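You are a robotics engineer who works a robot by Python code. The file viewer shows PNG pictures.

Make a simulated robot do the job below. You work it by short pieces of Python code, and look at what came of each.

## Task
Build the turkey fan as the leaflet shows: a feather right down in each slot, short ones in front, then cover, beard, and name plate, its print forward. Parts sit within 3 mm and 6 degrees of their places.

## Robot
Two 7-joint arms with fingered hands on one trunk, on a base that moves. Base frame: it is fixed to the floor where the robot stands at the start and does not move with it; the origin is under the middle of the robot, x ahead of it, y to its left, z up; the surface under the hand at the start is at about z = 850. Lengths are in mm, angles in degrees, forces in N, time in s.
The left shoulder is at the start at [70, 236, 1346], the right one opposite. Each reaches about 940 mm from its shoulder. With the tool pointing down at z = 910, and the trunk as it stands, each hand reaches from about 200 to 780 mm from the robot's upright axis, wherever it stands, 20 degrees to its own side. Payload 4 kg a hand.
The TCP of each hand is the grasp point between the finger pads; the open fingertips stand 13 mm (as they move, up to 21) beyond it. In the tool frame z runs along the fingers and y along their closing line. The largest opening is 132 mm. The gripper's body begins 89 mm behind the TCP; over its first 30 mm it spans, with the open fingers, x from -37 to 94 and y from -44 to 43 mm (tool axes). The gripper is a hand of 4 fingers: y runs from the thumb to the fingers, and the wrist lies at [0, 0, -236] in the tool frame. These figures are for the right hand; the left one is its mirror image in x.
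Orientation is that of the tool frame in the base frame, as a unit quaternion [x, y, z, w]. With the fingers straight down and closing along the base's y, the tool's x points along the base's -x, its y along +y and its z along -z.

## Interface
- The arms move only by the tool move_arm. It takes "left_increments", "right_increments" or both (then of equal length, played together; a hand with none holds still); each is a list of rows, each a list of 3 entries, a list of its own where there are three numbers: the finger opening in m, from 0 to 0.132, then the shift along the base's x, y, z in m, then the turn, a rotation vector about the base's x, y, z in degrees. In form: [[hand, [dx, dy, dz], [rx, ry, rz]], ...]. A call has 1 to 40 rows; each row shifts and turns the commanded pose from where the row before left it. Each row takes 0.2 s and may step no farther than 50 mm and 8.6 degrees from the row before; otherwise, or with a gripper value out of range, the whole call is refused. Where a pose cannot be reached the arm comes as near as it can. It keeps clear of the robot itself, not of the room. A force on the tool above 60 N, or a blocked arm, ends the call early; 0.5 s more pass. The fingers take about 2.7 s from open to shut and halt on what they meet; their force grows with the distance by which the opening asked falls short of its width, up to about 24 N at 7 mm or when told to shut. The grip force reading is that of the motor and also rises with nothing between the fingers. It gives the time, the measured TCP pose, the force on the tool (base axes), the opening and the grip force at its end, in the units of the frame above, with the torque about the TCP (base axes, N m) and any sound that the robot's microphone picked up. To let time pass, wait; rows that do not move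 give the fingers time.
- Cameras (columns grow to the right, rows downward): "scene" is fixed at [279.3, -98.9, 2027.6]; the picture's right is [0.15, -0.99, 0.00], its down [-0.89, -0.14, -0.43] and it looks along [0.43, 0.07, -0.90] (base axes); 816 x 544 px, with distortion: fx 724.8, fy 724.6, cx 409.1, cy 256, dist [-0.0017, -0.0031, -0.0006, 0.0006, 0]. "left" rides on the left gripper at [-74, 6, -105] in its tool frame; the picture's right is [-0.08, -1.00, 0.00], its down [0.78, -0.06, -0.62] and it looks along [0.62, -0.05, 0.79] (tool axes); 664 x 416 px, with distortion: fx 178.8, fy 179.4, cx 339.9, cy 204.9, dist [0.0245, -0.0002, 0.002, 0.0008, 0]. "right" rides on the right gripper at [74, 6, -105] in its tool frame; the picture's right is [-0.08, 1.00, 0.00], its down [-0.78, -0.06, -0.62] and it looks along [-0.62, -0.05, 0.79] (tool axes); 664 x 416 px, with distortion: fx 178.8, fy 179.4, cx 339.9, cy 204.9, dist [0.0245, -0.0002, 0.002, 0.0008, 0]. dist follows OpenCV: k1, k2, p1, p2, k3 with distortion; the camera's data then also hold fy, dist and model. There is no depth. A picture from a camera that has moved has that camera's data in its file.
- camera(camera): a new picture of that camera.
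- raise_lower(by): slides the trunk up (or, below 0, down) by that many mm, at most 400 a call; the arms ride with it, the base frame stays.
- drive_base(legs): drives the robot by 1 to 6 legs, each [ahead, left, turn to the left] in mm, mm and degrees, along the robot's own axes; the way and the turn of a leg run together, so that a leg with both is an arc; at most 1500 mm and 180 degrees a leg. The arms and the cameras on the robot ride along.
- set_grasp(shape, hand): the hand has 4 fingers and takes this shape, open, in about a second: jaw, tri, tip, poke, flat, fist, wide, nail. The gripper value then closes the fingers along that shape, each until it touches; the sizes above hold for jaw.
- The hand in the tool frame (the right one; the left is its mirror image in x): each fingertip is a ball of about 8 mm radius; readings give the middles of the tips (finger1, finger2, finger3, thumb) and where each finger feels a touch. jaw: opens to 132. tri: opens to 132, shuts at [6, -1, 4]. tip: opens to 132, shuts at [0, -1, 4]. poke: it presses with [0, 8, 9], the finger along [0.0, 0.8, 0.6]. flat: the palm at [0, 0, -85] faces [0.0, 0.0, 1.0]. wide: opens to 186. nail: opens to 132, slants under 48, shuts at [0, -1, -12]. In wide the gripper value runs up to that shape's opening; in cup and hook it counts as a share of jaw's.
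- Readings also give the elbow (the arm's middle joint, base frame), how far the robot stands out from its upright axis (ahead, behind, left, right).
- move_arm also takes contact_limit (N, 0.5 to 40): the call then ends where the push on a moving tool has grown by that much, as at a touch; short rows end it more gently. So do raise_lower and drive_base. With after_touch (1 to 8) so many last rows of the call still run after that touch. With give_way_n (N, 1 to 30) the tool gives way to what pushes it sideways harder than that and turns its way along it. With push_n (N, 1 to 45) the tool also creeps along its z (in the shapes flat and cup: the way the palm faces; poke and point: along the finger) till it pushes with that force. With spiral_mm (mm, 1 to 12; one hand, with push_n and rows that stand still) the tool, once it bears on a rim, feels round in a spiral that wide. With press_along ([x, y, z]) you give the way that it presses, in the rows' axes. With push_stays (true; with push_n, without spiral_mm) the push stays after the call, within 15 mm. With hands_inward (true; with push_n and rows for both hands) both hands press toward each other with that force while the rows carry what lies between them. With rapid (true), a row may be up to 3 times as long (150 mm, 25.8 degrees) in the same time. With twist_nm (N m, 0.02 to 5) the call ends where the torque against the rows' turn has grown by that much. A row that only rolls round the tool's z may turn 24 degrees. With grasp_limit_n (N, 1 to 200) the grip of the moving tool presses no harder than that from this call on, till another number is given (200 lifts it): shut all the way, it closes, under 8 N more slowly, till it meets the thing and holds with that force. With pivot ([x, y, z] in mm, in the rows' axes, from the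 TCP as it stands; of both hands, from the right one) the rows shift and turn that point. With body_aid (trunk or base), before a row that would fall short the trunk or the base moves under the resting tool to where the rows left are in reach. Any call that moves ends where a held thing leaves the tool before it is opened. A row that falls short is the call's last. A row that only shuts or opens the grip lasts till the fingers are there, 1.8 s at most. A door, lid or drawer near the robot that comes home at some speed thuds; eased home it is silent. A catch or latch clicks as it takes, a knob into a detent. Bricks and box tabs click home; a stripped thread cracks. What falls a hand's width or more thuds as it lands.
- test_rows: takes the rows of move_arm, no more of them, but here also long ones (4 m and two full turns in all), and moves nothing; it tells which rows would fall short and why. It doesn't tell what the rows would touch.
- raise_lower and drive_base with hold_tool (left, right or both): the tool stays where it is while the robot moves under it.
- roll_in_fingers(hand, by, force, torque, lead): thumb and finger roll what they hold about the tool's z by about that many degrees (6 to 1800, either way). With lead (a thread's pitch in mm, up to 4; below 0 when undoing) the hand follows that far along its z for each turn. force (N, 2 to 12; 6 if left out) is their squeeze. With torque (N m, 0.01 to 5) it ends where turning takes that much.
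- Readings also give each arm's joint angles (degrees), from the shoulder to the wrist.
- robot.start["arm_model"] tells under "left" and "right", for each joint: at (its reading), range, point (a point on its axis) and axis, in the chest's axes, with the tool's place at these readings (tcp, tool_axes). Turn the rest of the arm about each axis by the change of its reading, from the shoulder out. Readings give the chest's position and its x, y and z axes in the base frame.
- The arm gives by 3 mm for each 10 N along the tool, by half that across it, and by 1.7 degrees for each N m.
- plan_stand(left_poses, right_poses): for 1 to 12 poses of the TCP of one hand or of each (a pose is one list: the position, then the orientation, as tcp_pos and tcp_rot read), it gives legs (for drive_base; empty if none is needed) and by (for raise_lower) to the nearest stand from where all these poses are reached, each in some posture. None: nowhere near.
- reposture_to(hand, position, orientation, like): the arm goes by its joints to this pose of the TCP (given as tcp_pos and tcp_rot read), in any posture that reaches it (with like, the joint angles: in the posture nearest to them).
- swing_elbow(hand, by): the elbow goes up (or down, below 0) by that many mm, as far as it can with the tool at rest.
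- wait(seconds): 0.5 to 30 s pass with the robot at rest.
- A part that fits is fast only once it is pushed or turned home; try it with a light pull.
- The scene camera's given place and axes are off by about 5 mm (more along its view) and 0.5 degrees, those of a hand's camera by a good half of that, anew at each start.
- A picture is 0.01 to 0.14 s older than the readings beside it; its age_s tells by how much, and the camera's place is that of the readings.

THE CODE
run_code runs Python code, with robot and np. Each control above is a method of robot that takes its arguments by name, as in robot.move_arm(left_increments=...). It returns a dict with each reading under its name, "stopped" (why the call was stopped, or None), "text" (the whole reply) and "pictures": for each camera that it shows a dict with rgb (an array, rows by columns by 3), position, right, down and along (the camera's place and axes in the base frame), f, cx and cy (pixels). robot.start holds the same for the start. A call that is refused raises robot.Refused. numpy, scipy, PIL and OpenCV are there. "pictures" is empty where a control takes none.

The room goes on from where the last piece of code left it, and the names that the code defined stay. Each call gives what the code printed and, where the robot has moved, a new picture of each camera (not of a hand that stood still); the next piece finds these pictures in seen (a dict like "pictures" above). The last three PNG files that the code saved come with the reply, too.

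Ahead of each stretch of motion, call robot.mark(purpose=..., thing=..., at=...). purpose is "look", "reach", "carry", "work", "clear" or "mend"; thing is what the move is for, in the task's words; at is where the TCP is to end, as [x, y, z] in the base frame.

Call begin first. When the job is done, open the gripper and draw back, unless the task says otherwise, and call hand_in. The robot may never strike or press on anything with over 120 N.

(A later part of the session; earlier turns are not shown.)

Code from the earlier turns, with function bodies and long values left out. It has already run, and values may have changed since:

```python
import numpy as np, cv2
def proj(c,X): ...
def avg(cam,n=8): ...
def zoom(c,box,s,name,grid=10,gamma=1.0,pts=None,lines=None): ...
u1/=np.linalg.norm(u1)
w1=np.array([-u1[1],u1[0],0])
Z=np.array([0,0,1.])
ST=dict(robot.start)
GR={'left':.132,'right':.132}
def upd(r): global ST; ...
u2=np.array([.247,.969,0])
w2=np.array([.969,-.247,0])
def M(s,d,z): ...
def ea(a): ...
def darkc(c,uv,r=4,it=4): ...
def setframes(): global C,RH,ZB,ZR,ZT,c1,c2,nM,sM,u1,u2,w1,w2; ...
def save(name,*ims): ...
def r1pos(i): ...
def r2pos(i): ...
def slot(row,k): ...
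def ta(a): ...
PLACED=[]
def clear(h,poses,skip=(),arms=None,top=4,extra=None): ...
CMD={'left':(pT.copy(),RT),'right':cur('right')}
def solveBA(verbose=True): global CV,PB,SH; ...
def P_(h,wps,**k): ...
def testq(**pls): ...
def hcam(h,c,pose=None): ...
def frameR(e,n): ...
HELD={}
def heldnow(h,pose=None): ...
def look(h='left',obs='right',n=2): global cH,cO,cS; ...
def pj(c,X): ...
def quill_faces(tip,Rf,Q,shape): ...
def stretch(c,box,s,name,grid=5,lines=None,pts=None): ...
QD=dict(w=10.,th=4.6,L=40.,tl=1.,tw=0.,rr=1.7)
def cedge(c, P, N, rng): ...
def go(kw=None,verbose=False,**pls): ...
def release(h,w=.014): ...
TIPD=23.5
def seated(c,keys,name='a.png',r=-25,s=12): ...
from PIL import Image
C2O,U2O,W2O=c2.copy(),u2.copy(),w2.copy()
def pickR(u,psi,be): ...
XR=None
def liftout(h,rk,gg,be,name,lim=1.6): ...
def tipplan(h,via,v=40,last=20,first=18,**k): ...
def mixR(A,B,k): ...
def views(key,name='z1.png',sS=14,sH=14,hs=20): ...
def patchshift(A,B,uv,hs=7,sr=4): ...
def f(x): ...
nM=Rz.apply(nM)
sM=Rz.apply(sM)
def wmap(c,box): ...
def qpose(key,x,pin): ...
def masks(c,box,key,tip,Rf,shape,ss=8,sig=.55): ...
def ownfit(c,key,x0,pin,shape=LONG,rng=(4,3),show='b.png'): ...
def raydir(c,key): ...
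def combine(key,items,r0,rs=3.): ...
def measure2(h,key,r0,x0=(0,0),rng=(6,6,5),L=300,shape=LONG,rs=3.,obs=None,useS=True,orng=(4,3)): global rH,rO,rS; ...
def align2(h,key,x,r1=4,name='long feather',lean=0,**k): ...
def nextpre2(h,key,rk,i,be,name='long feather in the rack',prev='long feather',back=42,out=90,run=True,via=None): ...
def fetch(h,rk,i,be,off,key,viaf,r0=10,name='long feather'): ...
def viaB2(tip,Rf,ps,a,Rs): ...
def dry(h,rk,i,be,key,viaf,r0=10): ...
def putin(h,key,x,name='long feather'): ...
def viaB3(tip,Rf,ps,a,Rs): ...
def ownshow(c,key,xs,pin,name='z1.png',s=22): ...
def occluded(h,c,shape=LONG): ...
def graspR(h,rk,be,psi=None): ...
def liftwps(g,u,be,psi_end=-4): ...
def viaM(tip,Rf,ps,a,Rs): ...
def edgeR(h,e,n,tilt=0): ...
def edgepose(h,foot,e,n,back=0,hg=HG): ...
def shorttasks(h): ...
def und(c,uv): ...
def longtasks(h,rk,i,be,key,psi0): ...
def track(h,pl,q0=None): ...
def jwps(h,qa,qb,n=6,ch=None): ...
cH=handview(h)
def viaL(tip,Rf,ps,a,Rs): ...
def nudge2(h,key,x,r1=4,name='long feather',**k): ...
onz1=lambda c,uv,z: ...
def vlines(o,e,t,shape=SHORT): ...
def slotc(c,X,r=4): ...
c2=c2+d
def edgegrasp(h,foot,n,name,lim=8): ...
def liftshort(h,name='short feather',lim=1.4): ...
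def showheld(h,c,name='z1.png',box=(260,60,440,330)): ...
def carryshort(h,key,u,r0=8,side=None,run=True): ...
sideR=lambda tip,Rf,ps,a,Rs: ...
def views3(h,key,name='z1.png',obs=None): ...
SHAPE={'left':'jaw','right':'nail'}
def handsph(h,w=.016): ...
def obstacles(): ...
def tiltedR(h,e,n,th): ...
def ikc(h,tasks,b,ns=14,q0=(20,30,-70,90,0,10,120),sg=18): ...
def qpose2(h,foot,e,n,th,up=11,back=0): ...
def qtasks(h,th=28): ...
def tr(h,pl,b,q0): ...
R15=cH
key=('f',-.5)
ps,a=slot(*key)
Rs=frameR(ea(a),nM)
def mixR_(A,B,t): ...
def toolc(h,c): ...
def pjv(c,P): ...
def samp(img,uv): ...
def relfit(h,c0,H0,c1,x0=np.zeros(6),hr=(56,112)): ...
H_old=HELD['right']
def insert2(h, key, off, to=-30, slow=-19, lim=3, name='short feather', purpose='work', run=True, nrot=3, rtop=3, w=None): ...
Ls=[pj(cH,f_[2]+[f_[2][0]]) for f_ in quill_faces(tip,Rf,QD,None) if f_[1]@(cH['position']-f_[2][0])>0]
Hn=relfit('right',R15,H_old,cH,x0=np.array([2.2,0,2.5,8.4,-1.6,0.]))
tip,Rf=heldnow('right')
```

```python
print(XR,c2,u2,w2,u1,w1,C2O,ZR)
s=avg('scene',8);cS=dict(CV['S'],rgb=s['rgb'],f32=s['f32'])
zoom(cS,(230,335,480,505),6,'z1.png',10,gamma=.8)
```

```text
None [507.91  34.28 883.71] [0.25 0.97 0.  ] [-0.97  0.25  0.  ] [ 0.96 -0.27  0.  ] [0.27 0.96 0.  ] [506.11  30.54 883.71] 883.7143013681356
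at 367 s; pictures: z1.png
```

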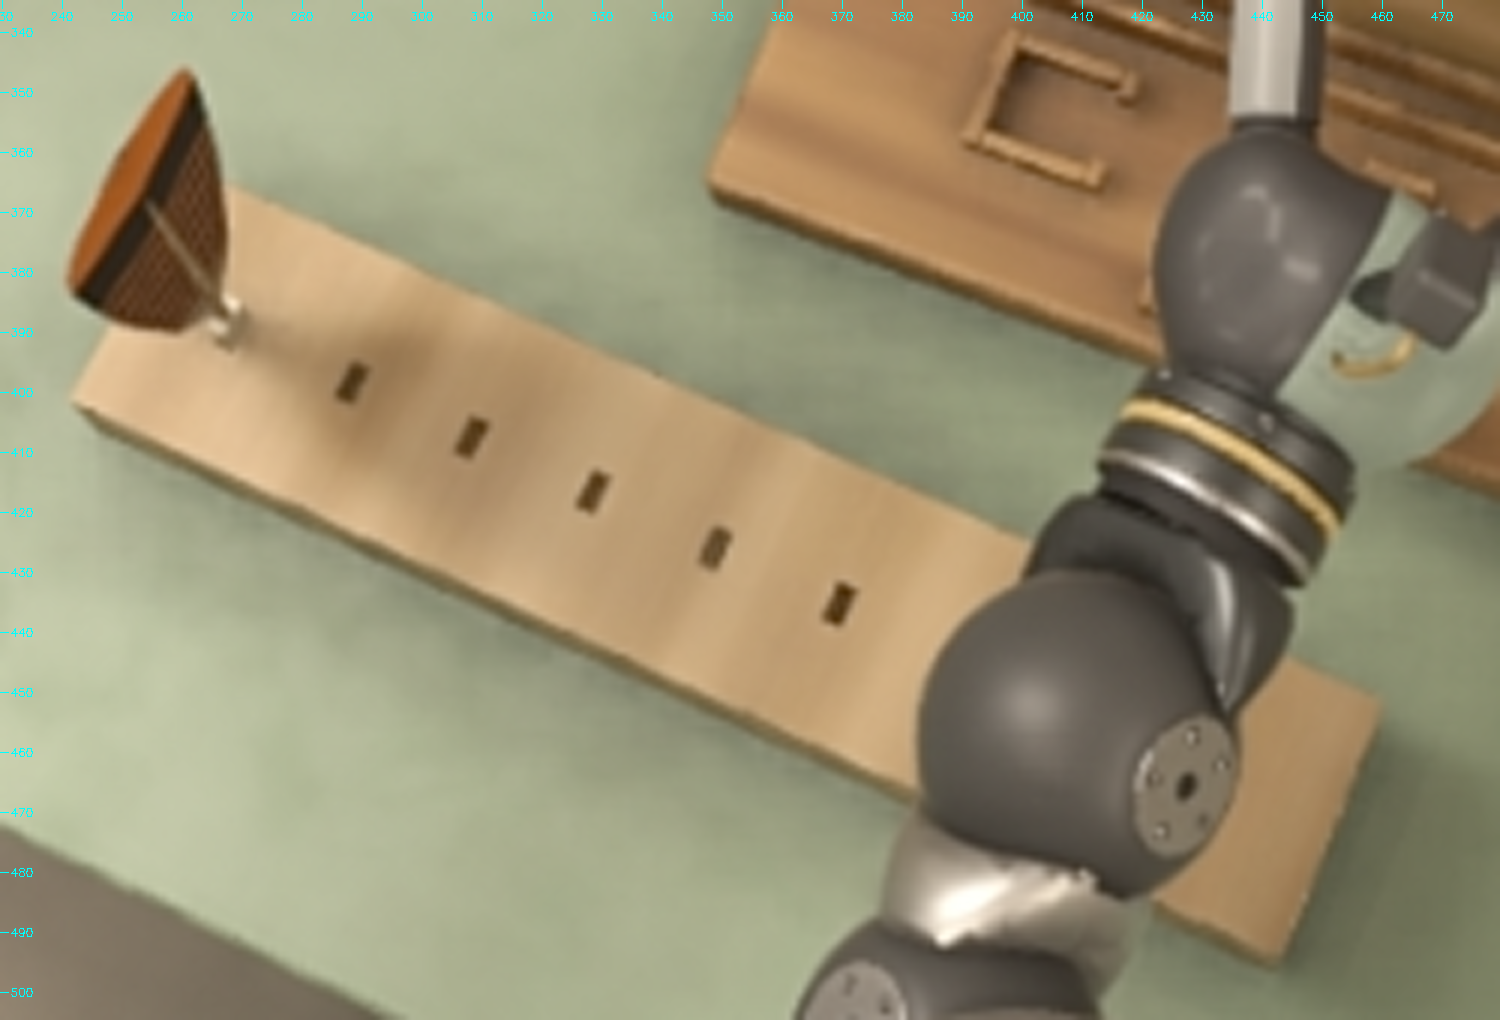

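```python
uv=np.array([darkc(cS,np.array(p_),4,6) for p_ in[(288.3,398.4),(308,407.4),(328.3,416.6),(348.8,425.9),(369.6,435.2)]]);print(uv)
P=np.array([onz1(cS,u_,ZR) for u_ in uv]);print(P,np.linalg.norm(np.diff(P,axis=0),axis=1))
idx=np.array([7,6,5,4,3]);A_=np.c_[np.ones(5),-144+36*idx];sol=np.linalg.lstsq(A_,P,rcond=None)[0];print(sol,np.degrees(np.arctan2(sol[1,1],sol[1,0])))
print('old',c2,np.degrees(np.arctan2(u2[1],u2[0])),r2pos(8))
# check of the scene calibration on rack 1's empty slots
uv1=[darkc(cS,proj(cS,r1pos(i)),4,6) for i in range(2,8)];P1=np.array([onz1(cS,u_,ZR) for u_ in uv1]);print((P1-[r1pos(i) for i in range(2,8)]).round(2))
print([onz1(cS,np.array(u_),ZR).round(1) for u_ in[(241.6,401.6),(459.8,452.3),(442.3,494.5)]])
```

```text
[[288.24 398.31]
 [308.17 407.36]
 [328.34 416.51]
 [348.69 425.81]
 [369.46 435.24]]
[[535.54 138.75 883.71]
 [526.24 103.89 883.71]
 [516.97  69.04 883.71]
 [507.6   34.24 883.71]
 [498.22  -0.86 883.71]] [36.07 36.07 36.04 36.33]
[[507.58  34.13 883.71]
 [  0.26   0.97  -0.  ]] 75.02926968361284
old [507.91  34.28 883.71] 75.37137902812125 [544.28 173.61 883.71]
[[ 0.3   0.56 -0.  ]
 [ 0.56  0.68 -0.  ]
 [ 0.73  0.49 -0.  ]
 [ 0.96  0.35 -0.  ]
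 [ 1.02  0.04 -0.  ]
 [ 1.43  0.46 -0.  ]]
[array([518.5, 211.5, 883.7]), array([ 494.5, -144.3,  883.7]), array([ 427.9, -126.2,  883.7])]
at 367 s; pictures: none, as the robot has not moved
```

```python
c2=np.array([507.3,33.9,ZR]);u2=np.array([np.cos(np.radians(75.05)),np.sin(np.radians(75.05)),0]);w2=np.cross(Z,u2)
p,R=CMD['right'];tgt=p-nM*62+Z*22+sM*6
robot.mark(purpose='clear',thing='short feather',at=tgt.tolist())
release('right',.017)
print(ST['right_fingertips'])
pl=P_('right',[(p-nM*16+Z*4,R),(tgt,R)],v=[9,22],blend=[10],acc=1.5);go(right=pl)
PLACED.append(key) if isinstance(PLACED,list) else PLACED.add(key)
look('right',None,6);seated(cH,[('f',-.5),('m',-.5),('m',.5),('m',-1.5),('m',1.5)],'z1.png')
```

```text
open 19.1 [-0.5, -0.6, 0.1] []
[[23.7, 102.7, -12.1], [-0.4, 16.0, -10.4], [-23.4, 101.5, -11.4], [0.6, -20.0, -12.3]]
right rows 6 err [ 1.82  0.23 -0.44] [ 0.02 -0.1  -0.31]
stopped: None clock 369.7
right pos [619.6, -137.1, 1005.0] rot [0.676, -0.219, 0.703, 0.035] F [-0.3, 0.0, -0.3] w 17.5 gf 0.1 q [8.0, 29.6, -69.0, 91.1, 71.1, -11.1, 133.0] elbow [153.2, -212.4, 1130.4]
depths [(('f', -0.5), -25.2), (('m', -0.5), -25.0), (('m', 0.5), -24.8), (('m', -1.5), -25.2), (('m', 1.5), -24.6)]
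at 370 s; pictures: scene, right, z1.png
```

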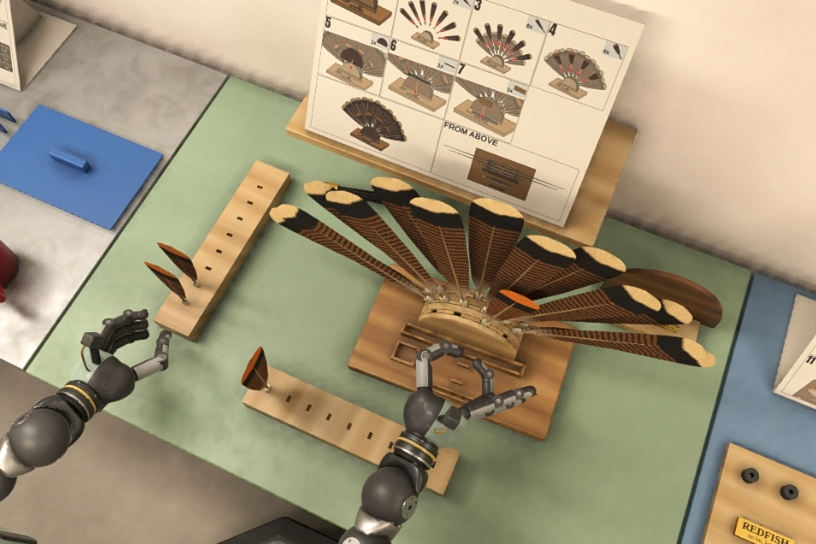

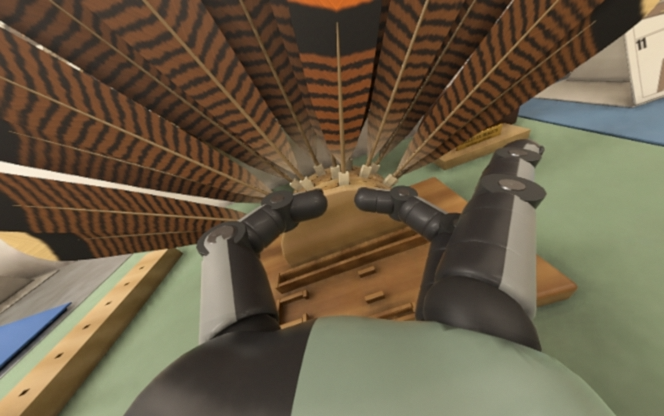

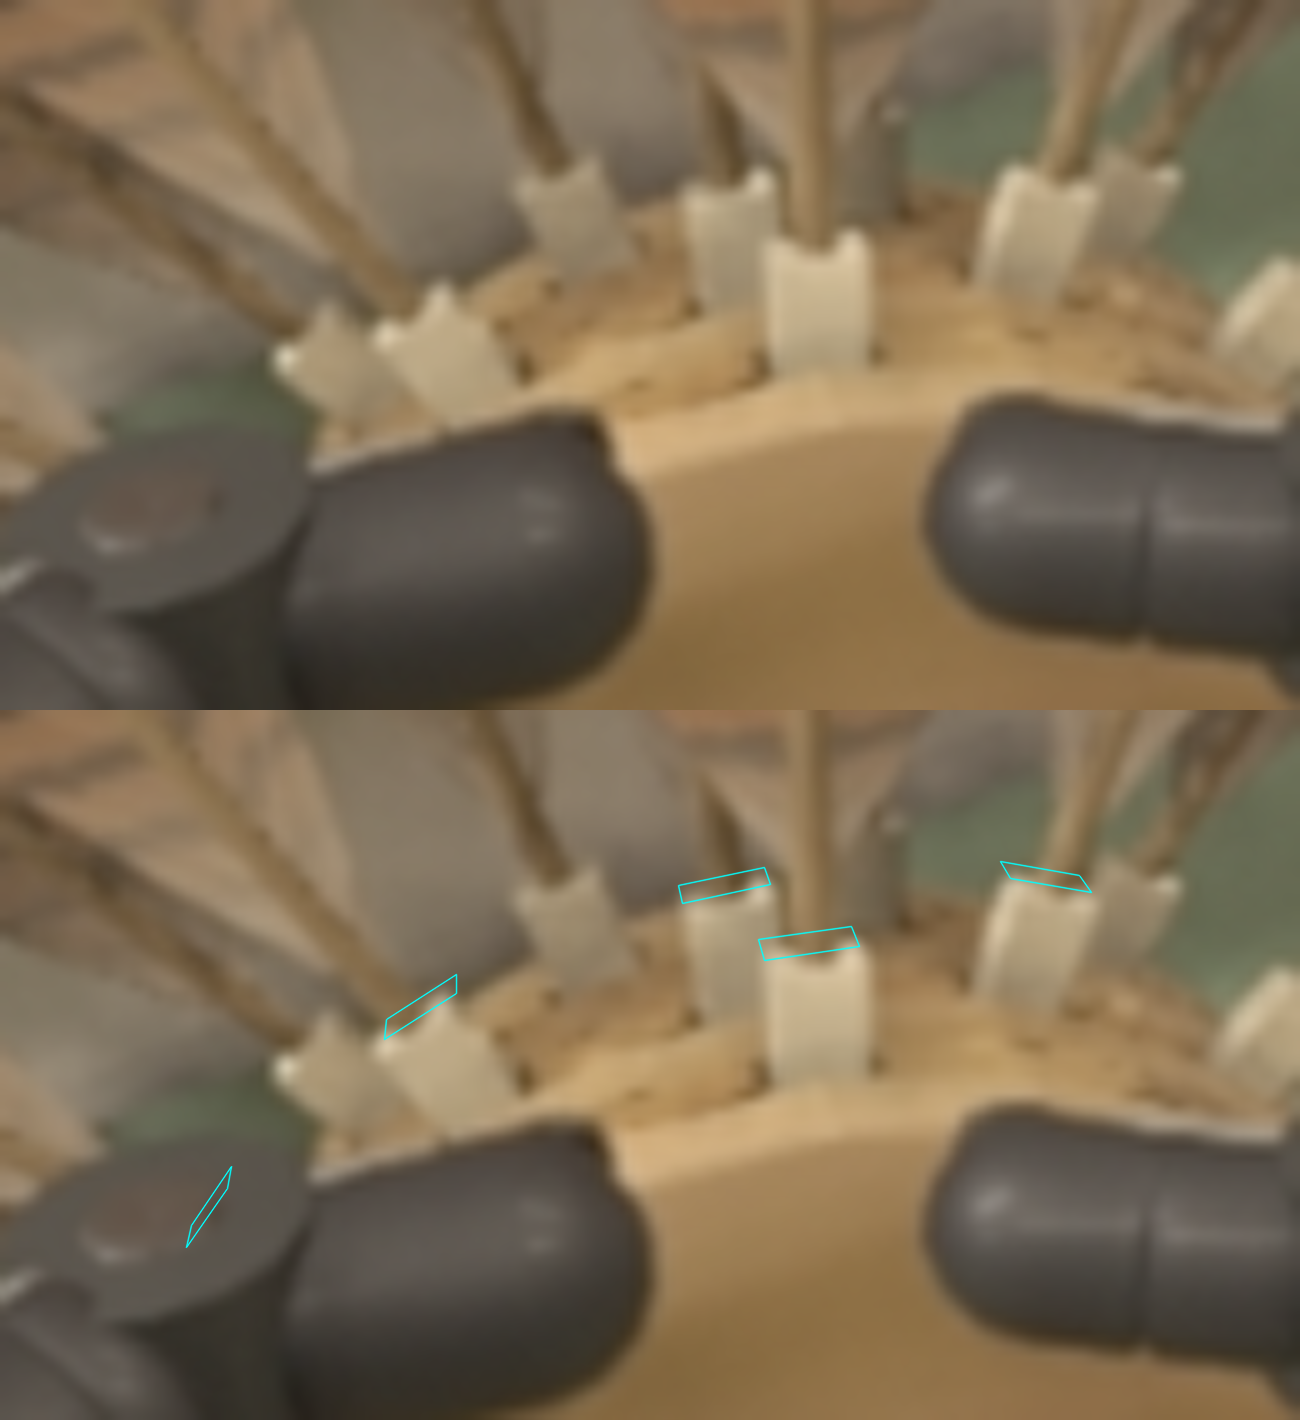

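```python
SHAPE['right']='tip';SHAPE['left']='tip';G0=dict(GR);GR['right']=.132;GR['left']=.132
TH=28
p,R=CMD['right'];pre=qpose2('right',r2pos(8),Z,u2,TH,11,34)
plR=P_('right',[(M(20,-175,990),mixR_(R,pre[1],.45),.085),(qpose2('right',r2pos(8),Z,u2,TH,11,95)[0],pre[1],.04),(pre[0],pre[1],.026)],v=[32,32,16],w=6.5,blend=[60,35],acc=1.5)
A=track('right',plR);clear('right',plR,arms=A,top=6)
preL=qpose2('left',r1pos(0),Z,u1,TH,11,34)
n=len(plR)-1;print(n)
plL=P_('left',[(preL[0],preL[1],.026)],n=n,acc=1.5);print(CMD['left'][0],preL[0]);A=track('left',plL);clear('left',plL,arms=A,top=6)
for hh,foot,nn,sk in(('right',r2pos(8),u2,'r2_8'),('left',r1pos(0),u1,'r1_0')):
    clear(hh,[qpose2(hh,foot,Z,nn,TH)+(w_,) for w_ in(.026,.01)],top=5)
for hh,k in(('right',-1.5),('left',.5),('left',1.5)):
    ps_,a_=slot('f',k);clear(hh,[qpose2(hh,ps_,ea(a_),nM,TH,up)+(w_,) for w_ in(.018,.01) for up in(11,25,45)],top=6)
print(testq(right=plR,left=plL))
```

```text
right track margins [15, 18, 23, 28, 32, 37, 38, 39, 39, 39, 39, 40, 40, 41, 43, 44, 47, 49, 51, 51, 52, 52] end q [ 37.  36. -83.  89. -23.  14. 120.]
right clear [('rack2', 17.5, 21, 45), ('r2_8', 23.1, 21, 45), ('base', 31.9, 21, 6), ('table', 36.8, 21, 0), ('ribs', 49.6, 15, 0), ('m0.5', 55.5, 0, 45)]
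21
[596.66 368.89 934.62] [636.67 358.88 912.7 ]
left track margins [14, 15, 16, 17, 19, 20, 21, 21, 22, 23, 24, 25, 26, 26, 27, 28, 28, 29, 30, 30, 31, 32] end q [  5.  57. -76. 106.  52. -27. 137.]
left clear [('rack1', 17.6, 21, 45), ('r1_0', 23.1, 21, 45), ('table', 36.5, 21, 30), ('r1_1', 57.7, 21, 45), ('rack2', 98.2, 0, 45), ('r2_8', 115.3, 0, 54)]
right clear [('r2_8', -0.7, 1, 45), ('rack2', 1.5, 0, 45), ('table', 20.6, 0, 0), ('base', 37.1, 0, 9), ('ribs', 96.8, 1, 69)]
left clear [('r1_0', -0.7, 1, 45), ('rack1', 2.4, 0, 45), ('table', 21.0, 0, 30), ('r1_1', 27.6, 1, 45), ('rack2', 107.1, 0, 56)]
right clear [('base', 1.6, 3, 0), ('hub', 2.9, 3, 45), ('m-1.5', 8.5, 1, 45), ('m-2.5', 8.7, 4, 15), ('f-0.5', 11.4, 0, 50), ('ribs', 14.3, 3, 0)]
left clear [('hub', 2.4, 3, 45), ('m0.5', 8.5, 4, 45), ('m2.5', 9.4, 0, 0), ('m1.5', 10.3, 0, 15), ('f-0.5', 11.4, 0, 50), ('m-0.5', 17.9, 0, 45)]
left clear [('base', 1.6, 3, 30), ('hub', 2.5, 3, 45), ('m1.5', 8.5, 1, 45), ('m2.5', 8.7, 4, 15), ('ribs', 14.3, 3, 30), ('table', 23.8, 0, 30)]
['every row is in reach']
True
at 370 s; pictures: scene
```

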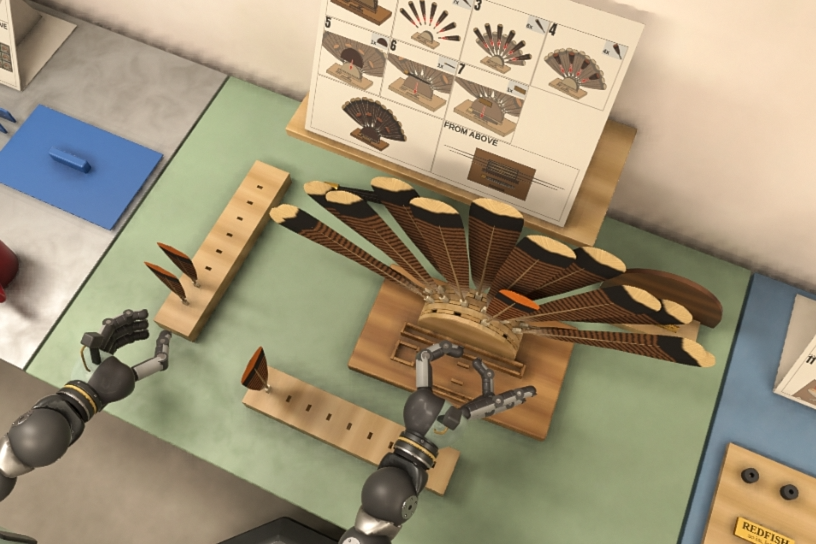

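```python
THL=20
preL=qpose2('left',r1pos(0),Z,u1,THL,11,34)
plL=P_('left',[(preL[0],preL[1],.026)],n=n,acc=1.5);A=track('left',plL);clear('left',plL,arms=A,top=4)
ps_,a_=slot('f',.5)
W=[preL,qpose2('left',r1pos(0),Z,u1,THL),qpose2('left',r1pos(0),Z,u1,THL,60),qpose2('left',r1pos(0),Z,u1,THL,90,70),(M(200,-150,1010),mixR_(preL[1],qpose2('left',ps_,ea(a_),nM,THL)[1],.6)),qpose2('left',ps_,ea(a_),nM,THL,62,45),qpose2('left',ps_,ea(a_),nM,THL,44),qpose2('left',ps_,ea(a_),nM,THL)]
tp=P_('left',[w_+(.012,) for w_ in W],v=30,blend=10);A=track('left',tp);clear('left',tp,arms=A,top=8)
```

```text
left track margins [14, 15, 16, 16, 17, 18, 19, 19, 20, 20, 21, 21, 22, 23, 23, 24, 24, 25, 25, 26, 26, 27] end q [ -2.  51. -71.  99.  57. -15. 134.]
left clear [('rack1', 13.0, 21, 45), ('r1_0', 25.8, 21, 45), ('table', 29.3, 21, 30), ('r1_1', 60.1, 21, 45)]
left track margins [14, 15, 15, 15, 20, 21, 20, 17, 14, 13, 14, 15, 16, 17, 18, 19, 20, 21, 22, 22, 23, 21, 17, 12, 9, 9, 8, 7, 7] end q [ 18. -16. -64.  59.  55. -23. 119.]
left clear [('r2_8', -15.3, 16, 63), ('r1_0', -8.5, 5, 45), ('hub', 2.7, 28, 45), ('rack1', 5.5, 4, 45), ('m0.5', 8.6, 27, 45), ('m1.5', 11.4, 28, 15), ('m2.5', 12.9, 26, 0), ('f-0.5', 13.1, 28, 50)]
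at 370 s; pictures: none, as the robot has not moved
```

```python
robot.mark(purpose='reach',thing='short feathers in the two racks',at=plR[-1][0].tolist())
r=upd(robot.set_grasp(shape='tip',hand='right'));print(r['right_fingertips'],r['right_grip_width'])
r=upd(robot.set_grasp(shape='tip',hand='left'));print(r['left_fingertips'],r['left_grip_width'])
r=go(right=plR,left=plL);print(r['right_fingertips'],r['left_fingertips'])
def rackview(h,c,foot,n,name,hs=26,s=12):
    Rf=frameR(Z,n);tip=foot-Z*TIPD
    u=proj(c,foot+Z*8);b=(int(u[0])-hs,int(u[1])-hs,int(u[0])+hs,int(u[1])+hs);zoom(c,b,s,name,5,gamma=.75);i0=np.array(Image.open(name))
    Ls=[pj(c,f_[2]+[f_[2][0]]) for f_ in quill_faces(foot,Rf,dict(QD,L=15),None) if f_[1]@(c['position']-f_[2][0])>0]
    zoom(c,b,s,name,0,gamma=.75,lines=Ls);save(name,i0,np.array(Image.open(name)))
cR=hcam('right',avg('right',6));cL=hcam('left',avg('left',6))
rackview('right',cR,r2pos(8),u2,'z1.png');rackview('left',cL,r1pos(0),u1,'z2.png')
```

```text
[[22.8, 99.2, -9.1], [-0.3, 71.8, 6.0], [-22.9, 102.1, -12.0], [0.7, -72.3, 5.2]] 130.6
[[-22.5, 98.8, -9.4], [-0.5, 72.7, 6.0], [23.2, 100.4, -8.3], [-0.2, -71.2, 6.1]] 132.1
right rows 21 err [2.01 0.2  0.7 ] [ 0.01 -0.09 -0.37]
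left rows 21 err [-3.38 -0.86 -1.01] [ 0.15 -0.13 -0.04]
stopped: None clock 376.2
right pos [538.7, 140.3, 913.4] rot [0.681, 0.52, 0.41, -0.312] F [0.8, -0.1, -0.3] w 25.6 gf 0.1 q [43.3, 36.8, -93.4, 89.7, -15.0, 14.6, 125.3] elbow [286.3, -282.6, 1231.8]
left pos [631.2, 358.6, 906.8] rot [0.111, 0.811, -0.076, 0.569] F [-0.1, 0.0, -0.1] w 28.4 gf 3.8 q [18.8, 52.2, -101.9, 97.4, 71.7, -23.8, 140.9] elbow [376.5, 630.8, 1215.1]
[[23.5, 102.0, -10.8], [0.6, 19.3, 4.5], [-23.1, 99.3, -8.8], [0.0, -22.4, 2.7]] [[-22.6, 99.5, -9.8], [0.4, 18.9, 4.5], [22.5, 99.4, -8.8], [0.0, -23.1, 2.8]]
at 376 s; pictures: scene, right, left, z1.png, z2.png
```

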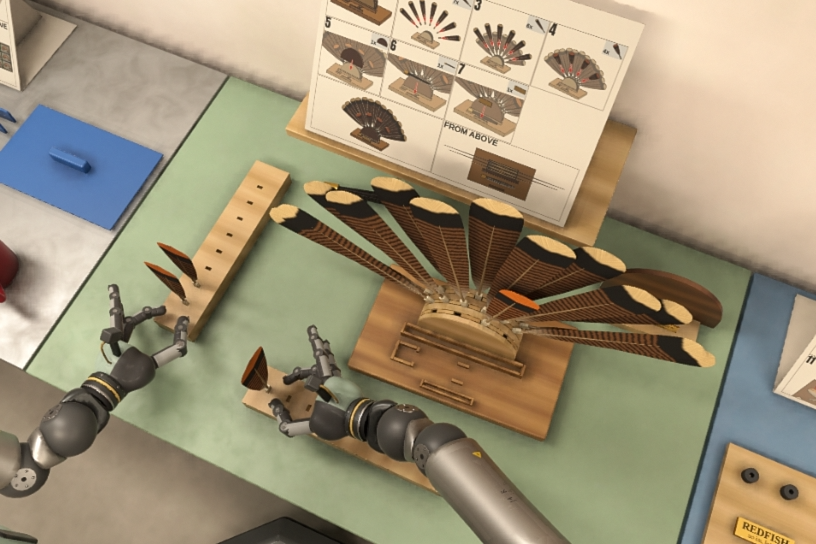

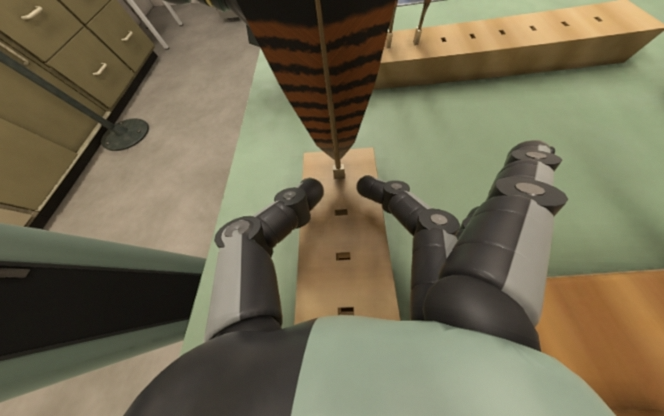

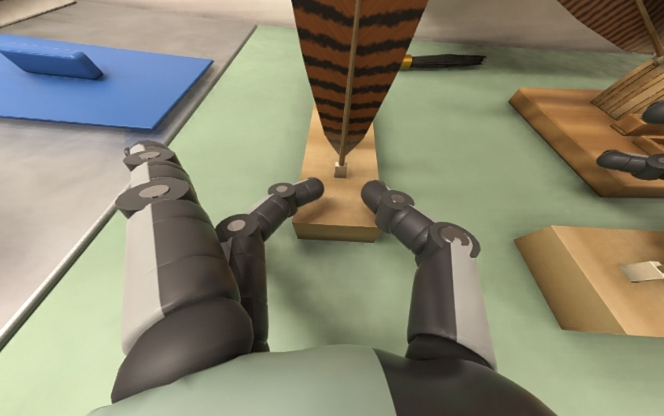

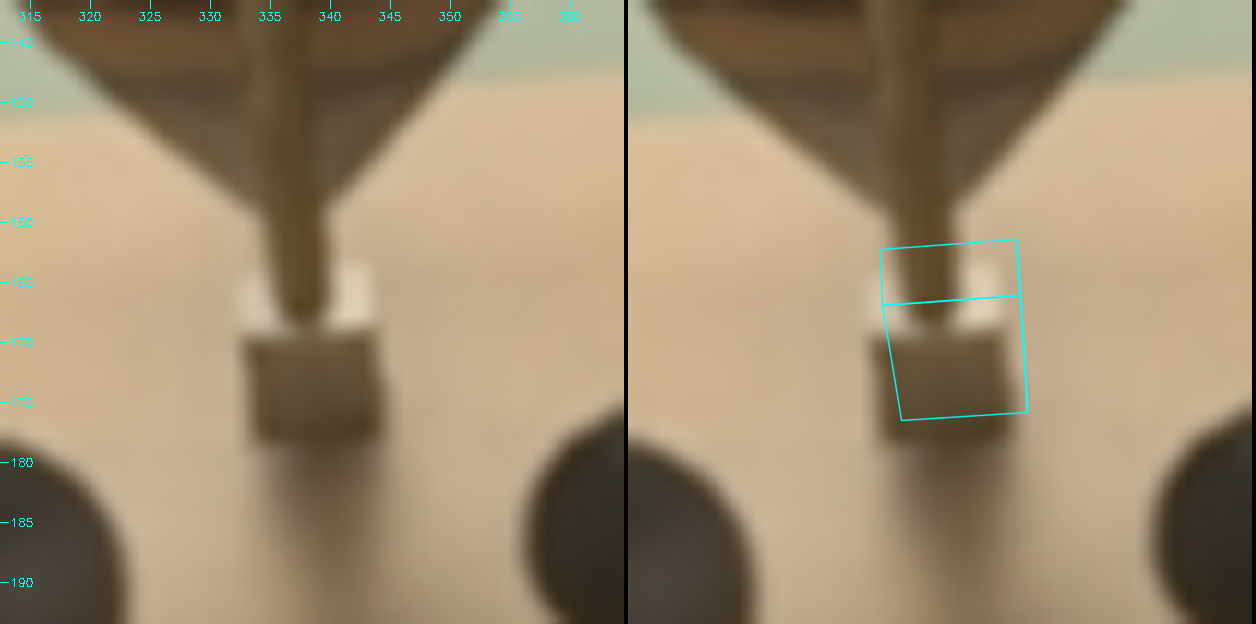

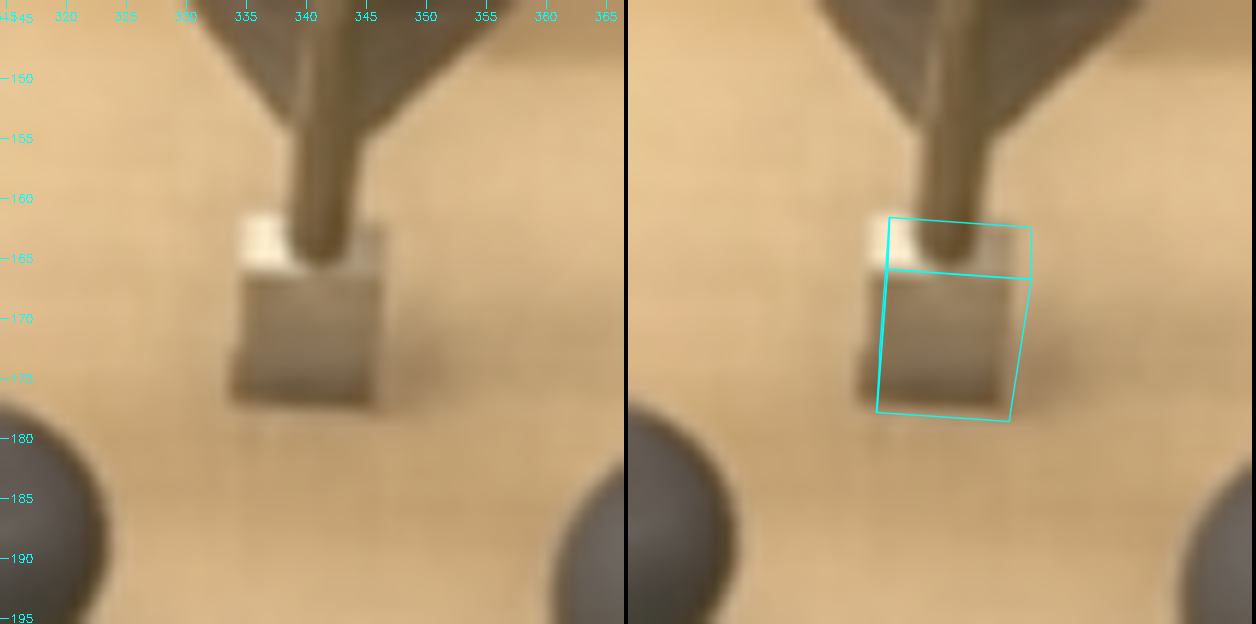

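```python
def ballring(c,p,r):
    v=p-c['position'];d=np.linalg.norm(v);v/=d;a=np.cross(v,c['down']);a/=np.linalg.norm(a);b=np.cross(v,a);k=np.sqrt(1-(r/d)**2)
    return pjv(c,[p-v*r*r/d+r*k*(a*np.cos(t)+b*np.sin(t)) for t in np.linspace(0,2*np.pi,40)])
for hh,c,nm in(('right',cR,'z1.png'),('left',cL,'z2.png')):
    p,R=CMD[hh];L=[ballring(c,p+R.apply(x),8) for x in([0,19.1,4.5],[0,-22.6,2.8])]
    zoom(c,(285,160,400,215),12,nm,5,gamma=.6,lines=L)
def rackfit(c,cen,u,idx,pitch0,foot,quillpx):
    w=np.cross(Z,u);X=[];U=[]
    for i in idx:
        p_=cen+u*(pitch0+36*i);m=darkc(c,proj(c,p_)+[-1,2],9,6);X.append(p_);U.append(m)
    print('slot px offs',[(m-proj(c,p_)).round(1) for p_,m in zip(X,U)])
    E=[]
    for sd in(-35,35):
        for x in np.arange(-20,31,10):
            A_,B_=pjv(c,[foot+u*(x-3)+w*sd,foot+u*(x+3)+w*sd]);T_=(B_-A_)/np.linalg.norm(B_-A_);N=np.array([-T_[1],T_[0]])
            if not(130<A_[1]<176 or 226<A_[1]<300):continue
            m=cedge(c,np.linspace(A_,B_,7),N,3.5)
            if m and m[1]>4:E.append((foot+u*x+w*sd,(A_+B_)/2+N*m[0],N));print('edge',sd,x,round(m[0],2),end='; ')
    return X,U,E
XR_,UR_,ER_=rackfit(cR,c2,u2,[7,6,5],-144,r2pos(8),None)
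XL_,UL_,EL_=rackfit(cL,c1,u1,[],-126,r1pos(0),None)
```

```text
slot px offs [array([-1.2,  2.3]), array([-1.3,  3.6]), array([-0.5,  3.5])]
edge -35 0 -1.85; edge -35 10 -1.63; edge -35 20 -1.7; edge -35 30 -1.9; edge 35 10 -1.39; edge 35 20 -1.61; edge 35 30 -1.17; slot px offs []
edge -35 10 -0.83; edge -35 20 -0.77; edge -35 30 -0.89; edge 35 10 -1.16; edge 35 20 -0.93; edge 35 30 -0.98;
at 376 s; pictures: z1.png, z2.png
```

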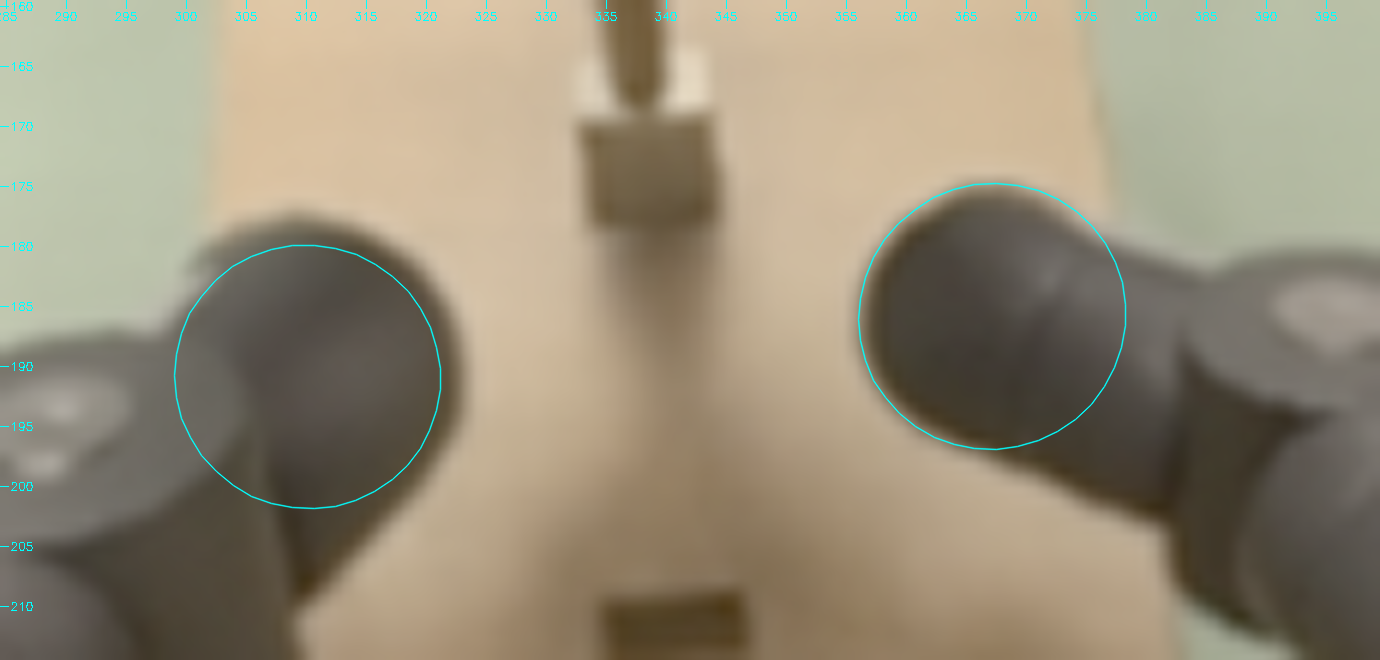

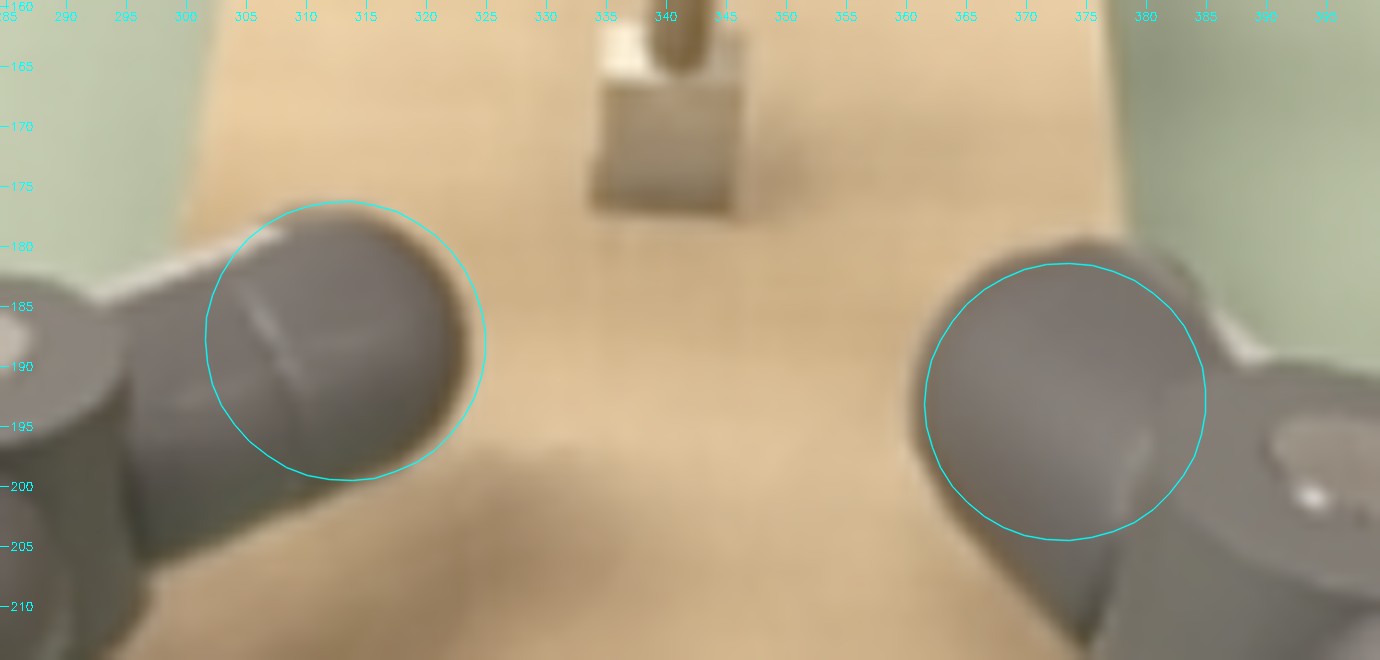

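```python
footR=r2pos(8)-2.2*u2+1.25*w2;footL=r1pos(0)+.6*u1+1.1*w1
gR=qpose2('right',footR,Z,u2,TH,11);gL=qpose2('left',footL,Z,u1,THL,11)
plR=P_('right',[gR+(.020,)],n=7,acc=2);plL=P_('left',[gL+(.020,)],n=7,acc=2)
robot.mark(purpose='reach',thing='quills of two short feathers',at=gR[0].tolist())
r=go({'contact_limit':3},right=plR,left=plL);print(r['right_fingertips'],r['left_fingertips'],r.get('right_touch'),r.get('left_touch'))
def pinchview(h,c,foot,n,name,hs=30,s=11):
    p,R=CMD[h];Rf=frameR(Z,n);u=proj(c,foot+Z*8);b=(int(u[0])-hs-8,int(u[1])-hs+8,int(u[0])+hs+8,int(u[1])+hs-8);zoom(c,b,s,name,5,gamma=.65);i0=np.array(Image.open(name))
    Ls=[pj(c,f_[2]+[f_[2][0]]) for f_ in quill_faces(foot,Rf,dict(QD,L=14.2),None) if f_[1]@(c['position']-f_[2][0])>0]
    Ls+=[pjv(c,[p+R.apply([0,y,4.2]) for y in(-22,20)])]
    zoom(c,b,s,name,0,gamma=.65,lines=Ls);save(name,i0,np.array(Image.open(name)))
cR=hcam('right',avg('right',6));cL=hcam('left',avg('left',6))
pinchview('right',cR,footR,u2,'z1.png');pinchview('left',cL,footL,u1,'z2.png')
```

```text
right rows 7 err [ 0.94  0.6  -1.03] [ 0.27 -0.1  -0.25]
left rows 7 err [-2.44 -2.97 -1.08] [ 0.17 -0.13  0.12]
stopped: None clock 378.3
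right pos [543.6, 167.9, 895.7] rot [0.68, 0.52, 0.411, -0.314] F [-0.9, -0.8, 0.1] w 20.6 gf 0.1 q [42.9, 32.0, -95.0, 85.3, -13.0, 14.1, 125.6] elbow [301.5, -261.8, 1213.1]
left pos [663.8, 348.9, 895.1] rot [0.11, 0.811, -0.075, 0.569] F [0.4, 0.2, 0.6] w 20.2 gf 0.2 q [20.8, 50.3, -99.6, 92.5, 66.4, -24.4, 144.9] elbow [387.4, 620.2, 1212.2]
[[22.6, 101.4, -10.7], [-0.4, 17.8, 4.9], [-23.1, 101.5, -12.0], [-0.4, -19.6, 3.4]] [[-23.0, 102.3, -11.2], [0.6, 17.7, 5.2], [22.5, 99.4, -8.8], [0.1, -18.7, 3.1]] [None, None, None, [-6.0, -22.2, 15.7]] None
at 378 s; pictures: scene, right, left, z1.png, z2.png
```

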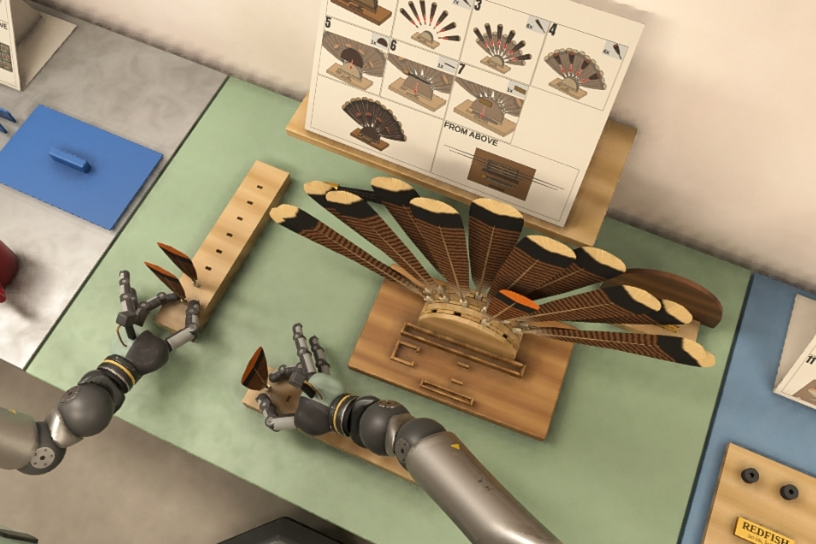

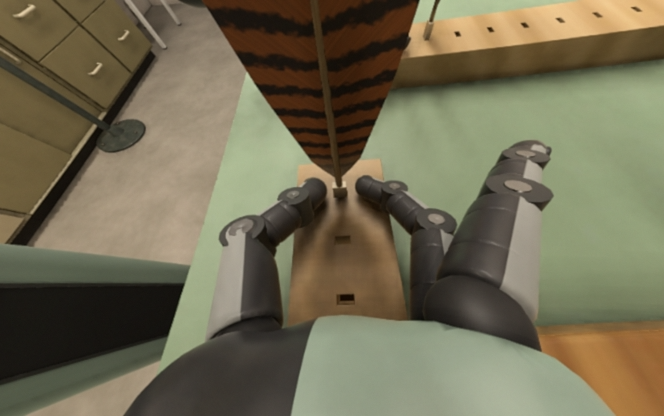

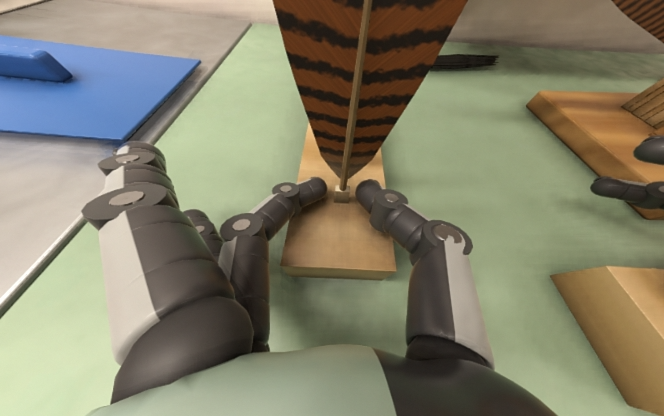

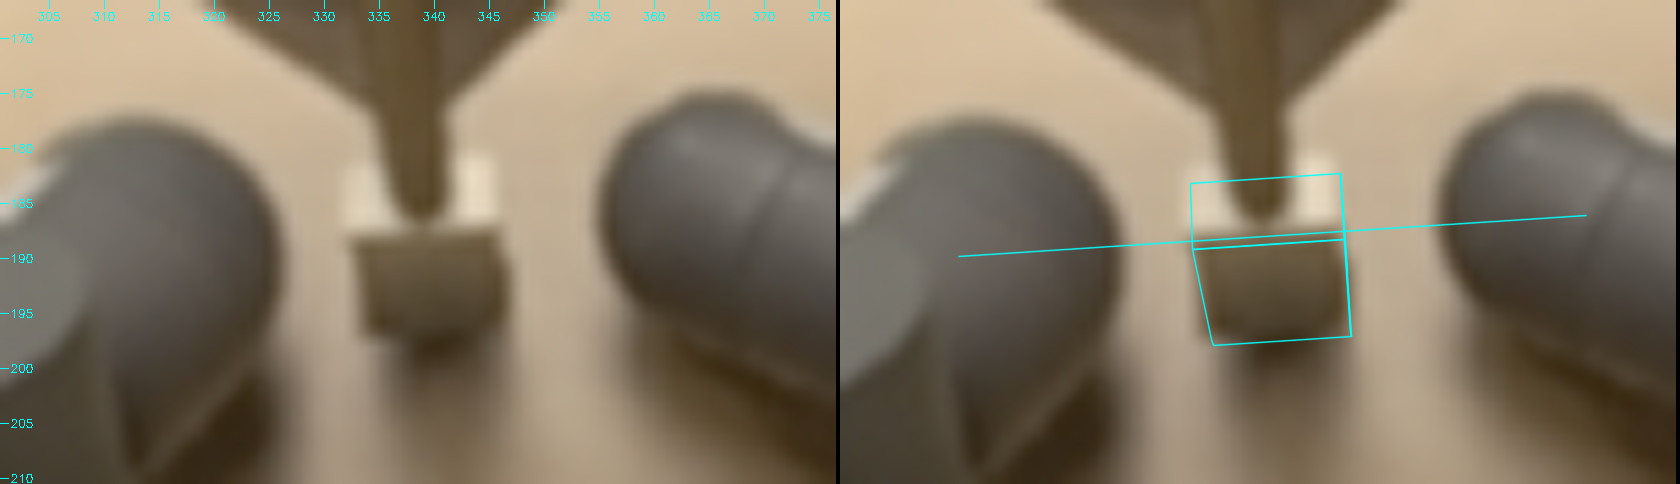

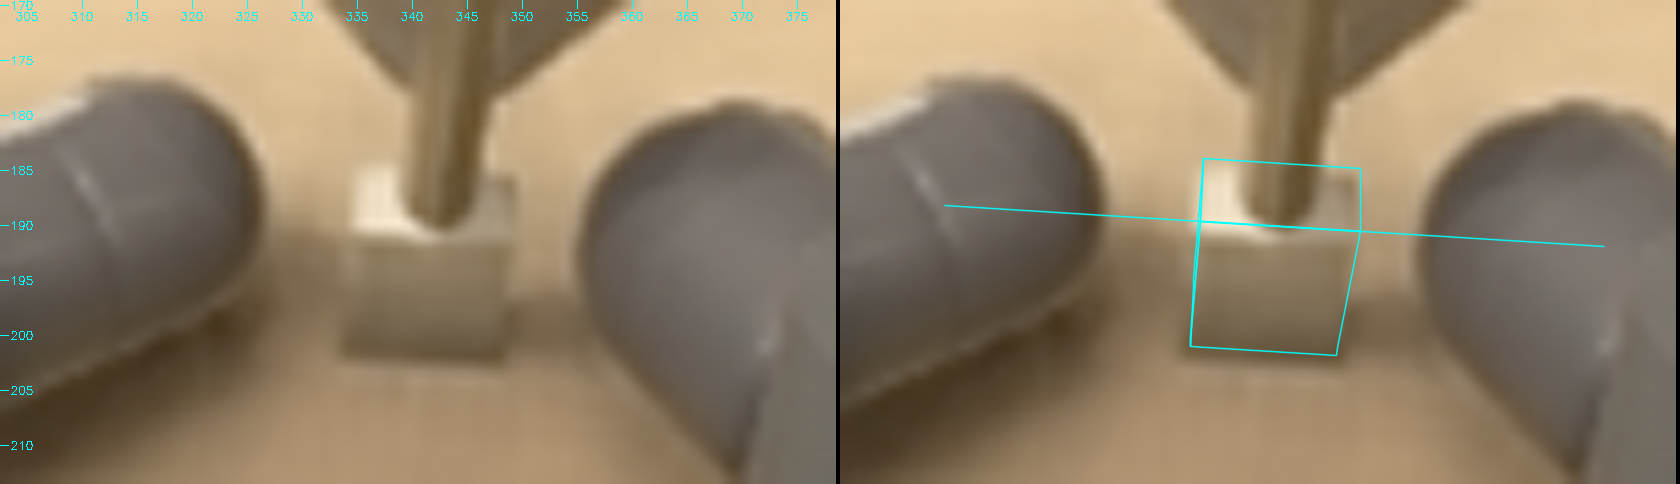

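```python
h='right';dv=.6*u2+.7*Z+.9*w2;footR=footR+.6*u2+.9*w2+.35*Z
p,R=CMD[h];robot.mark(purpose='reach',thing='short feather, by its quill',at=(p+dv).tolist())
pl=[(p,R,GR[h]),(p+dv,R,.016),(p+dv,R,0.)]
r=go({'grasp_limit_n':7},right=pl);print(r['right_fingertips'],r.get('right_touch'))
cR=hcam('right',avg('right',4));pinchview('right',cR,footR,u2,'z1.png')
```

```text
right rows 2 err [ 0.55  1.29 -0.43] [ 0.09 -0.03 -0.32]
stopped: None clock 380.0
right pos [542.5, 169.4, 897.0] rot [0.681, 0.52, 0.41, -0.313] F [0.9, -0.3, -0.8] w 11.5 gf 7.2 q [42.8, 32.0, -95.0, 85.6, -13.0, 13.8, 125.5] elbow [300.8, -262.2, 1214.9]
[[23.4, 89.2, -0.9], [0.1, 9.9, 3.0], [-22.6, 86.8, -0.8], [0.8, -13.5, 1.7]] [None, [0.0, 4.8, 4.5], None, [-0.3, -4.8, 1.3]]
at 380 s; pictures: scene, right, z1.png
```

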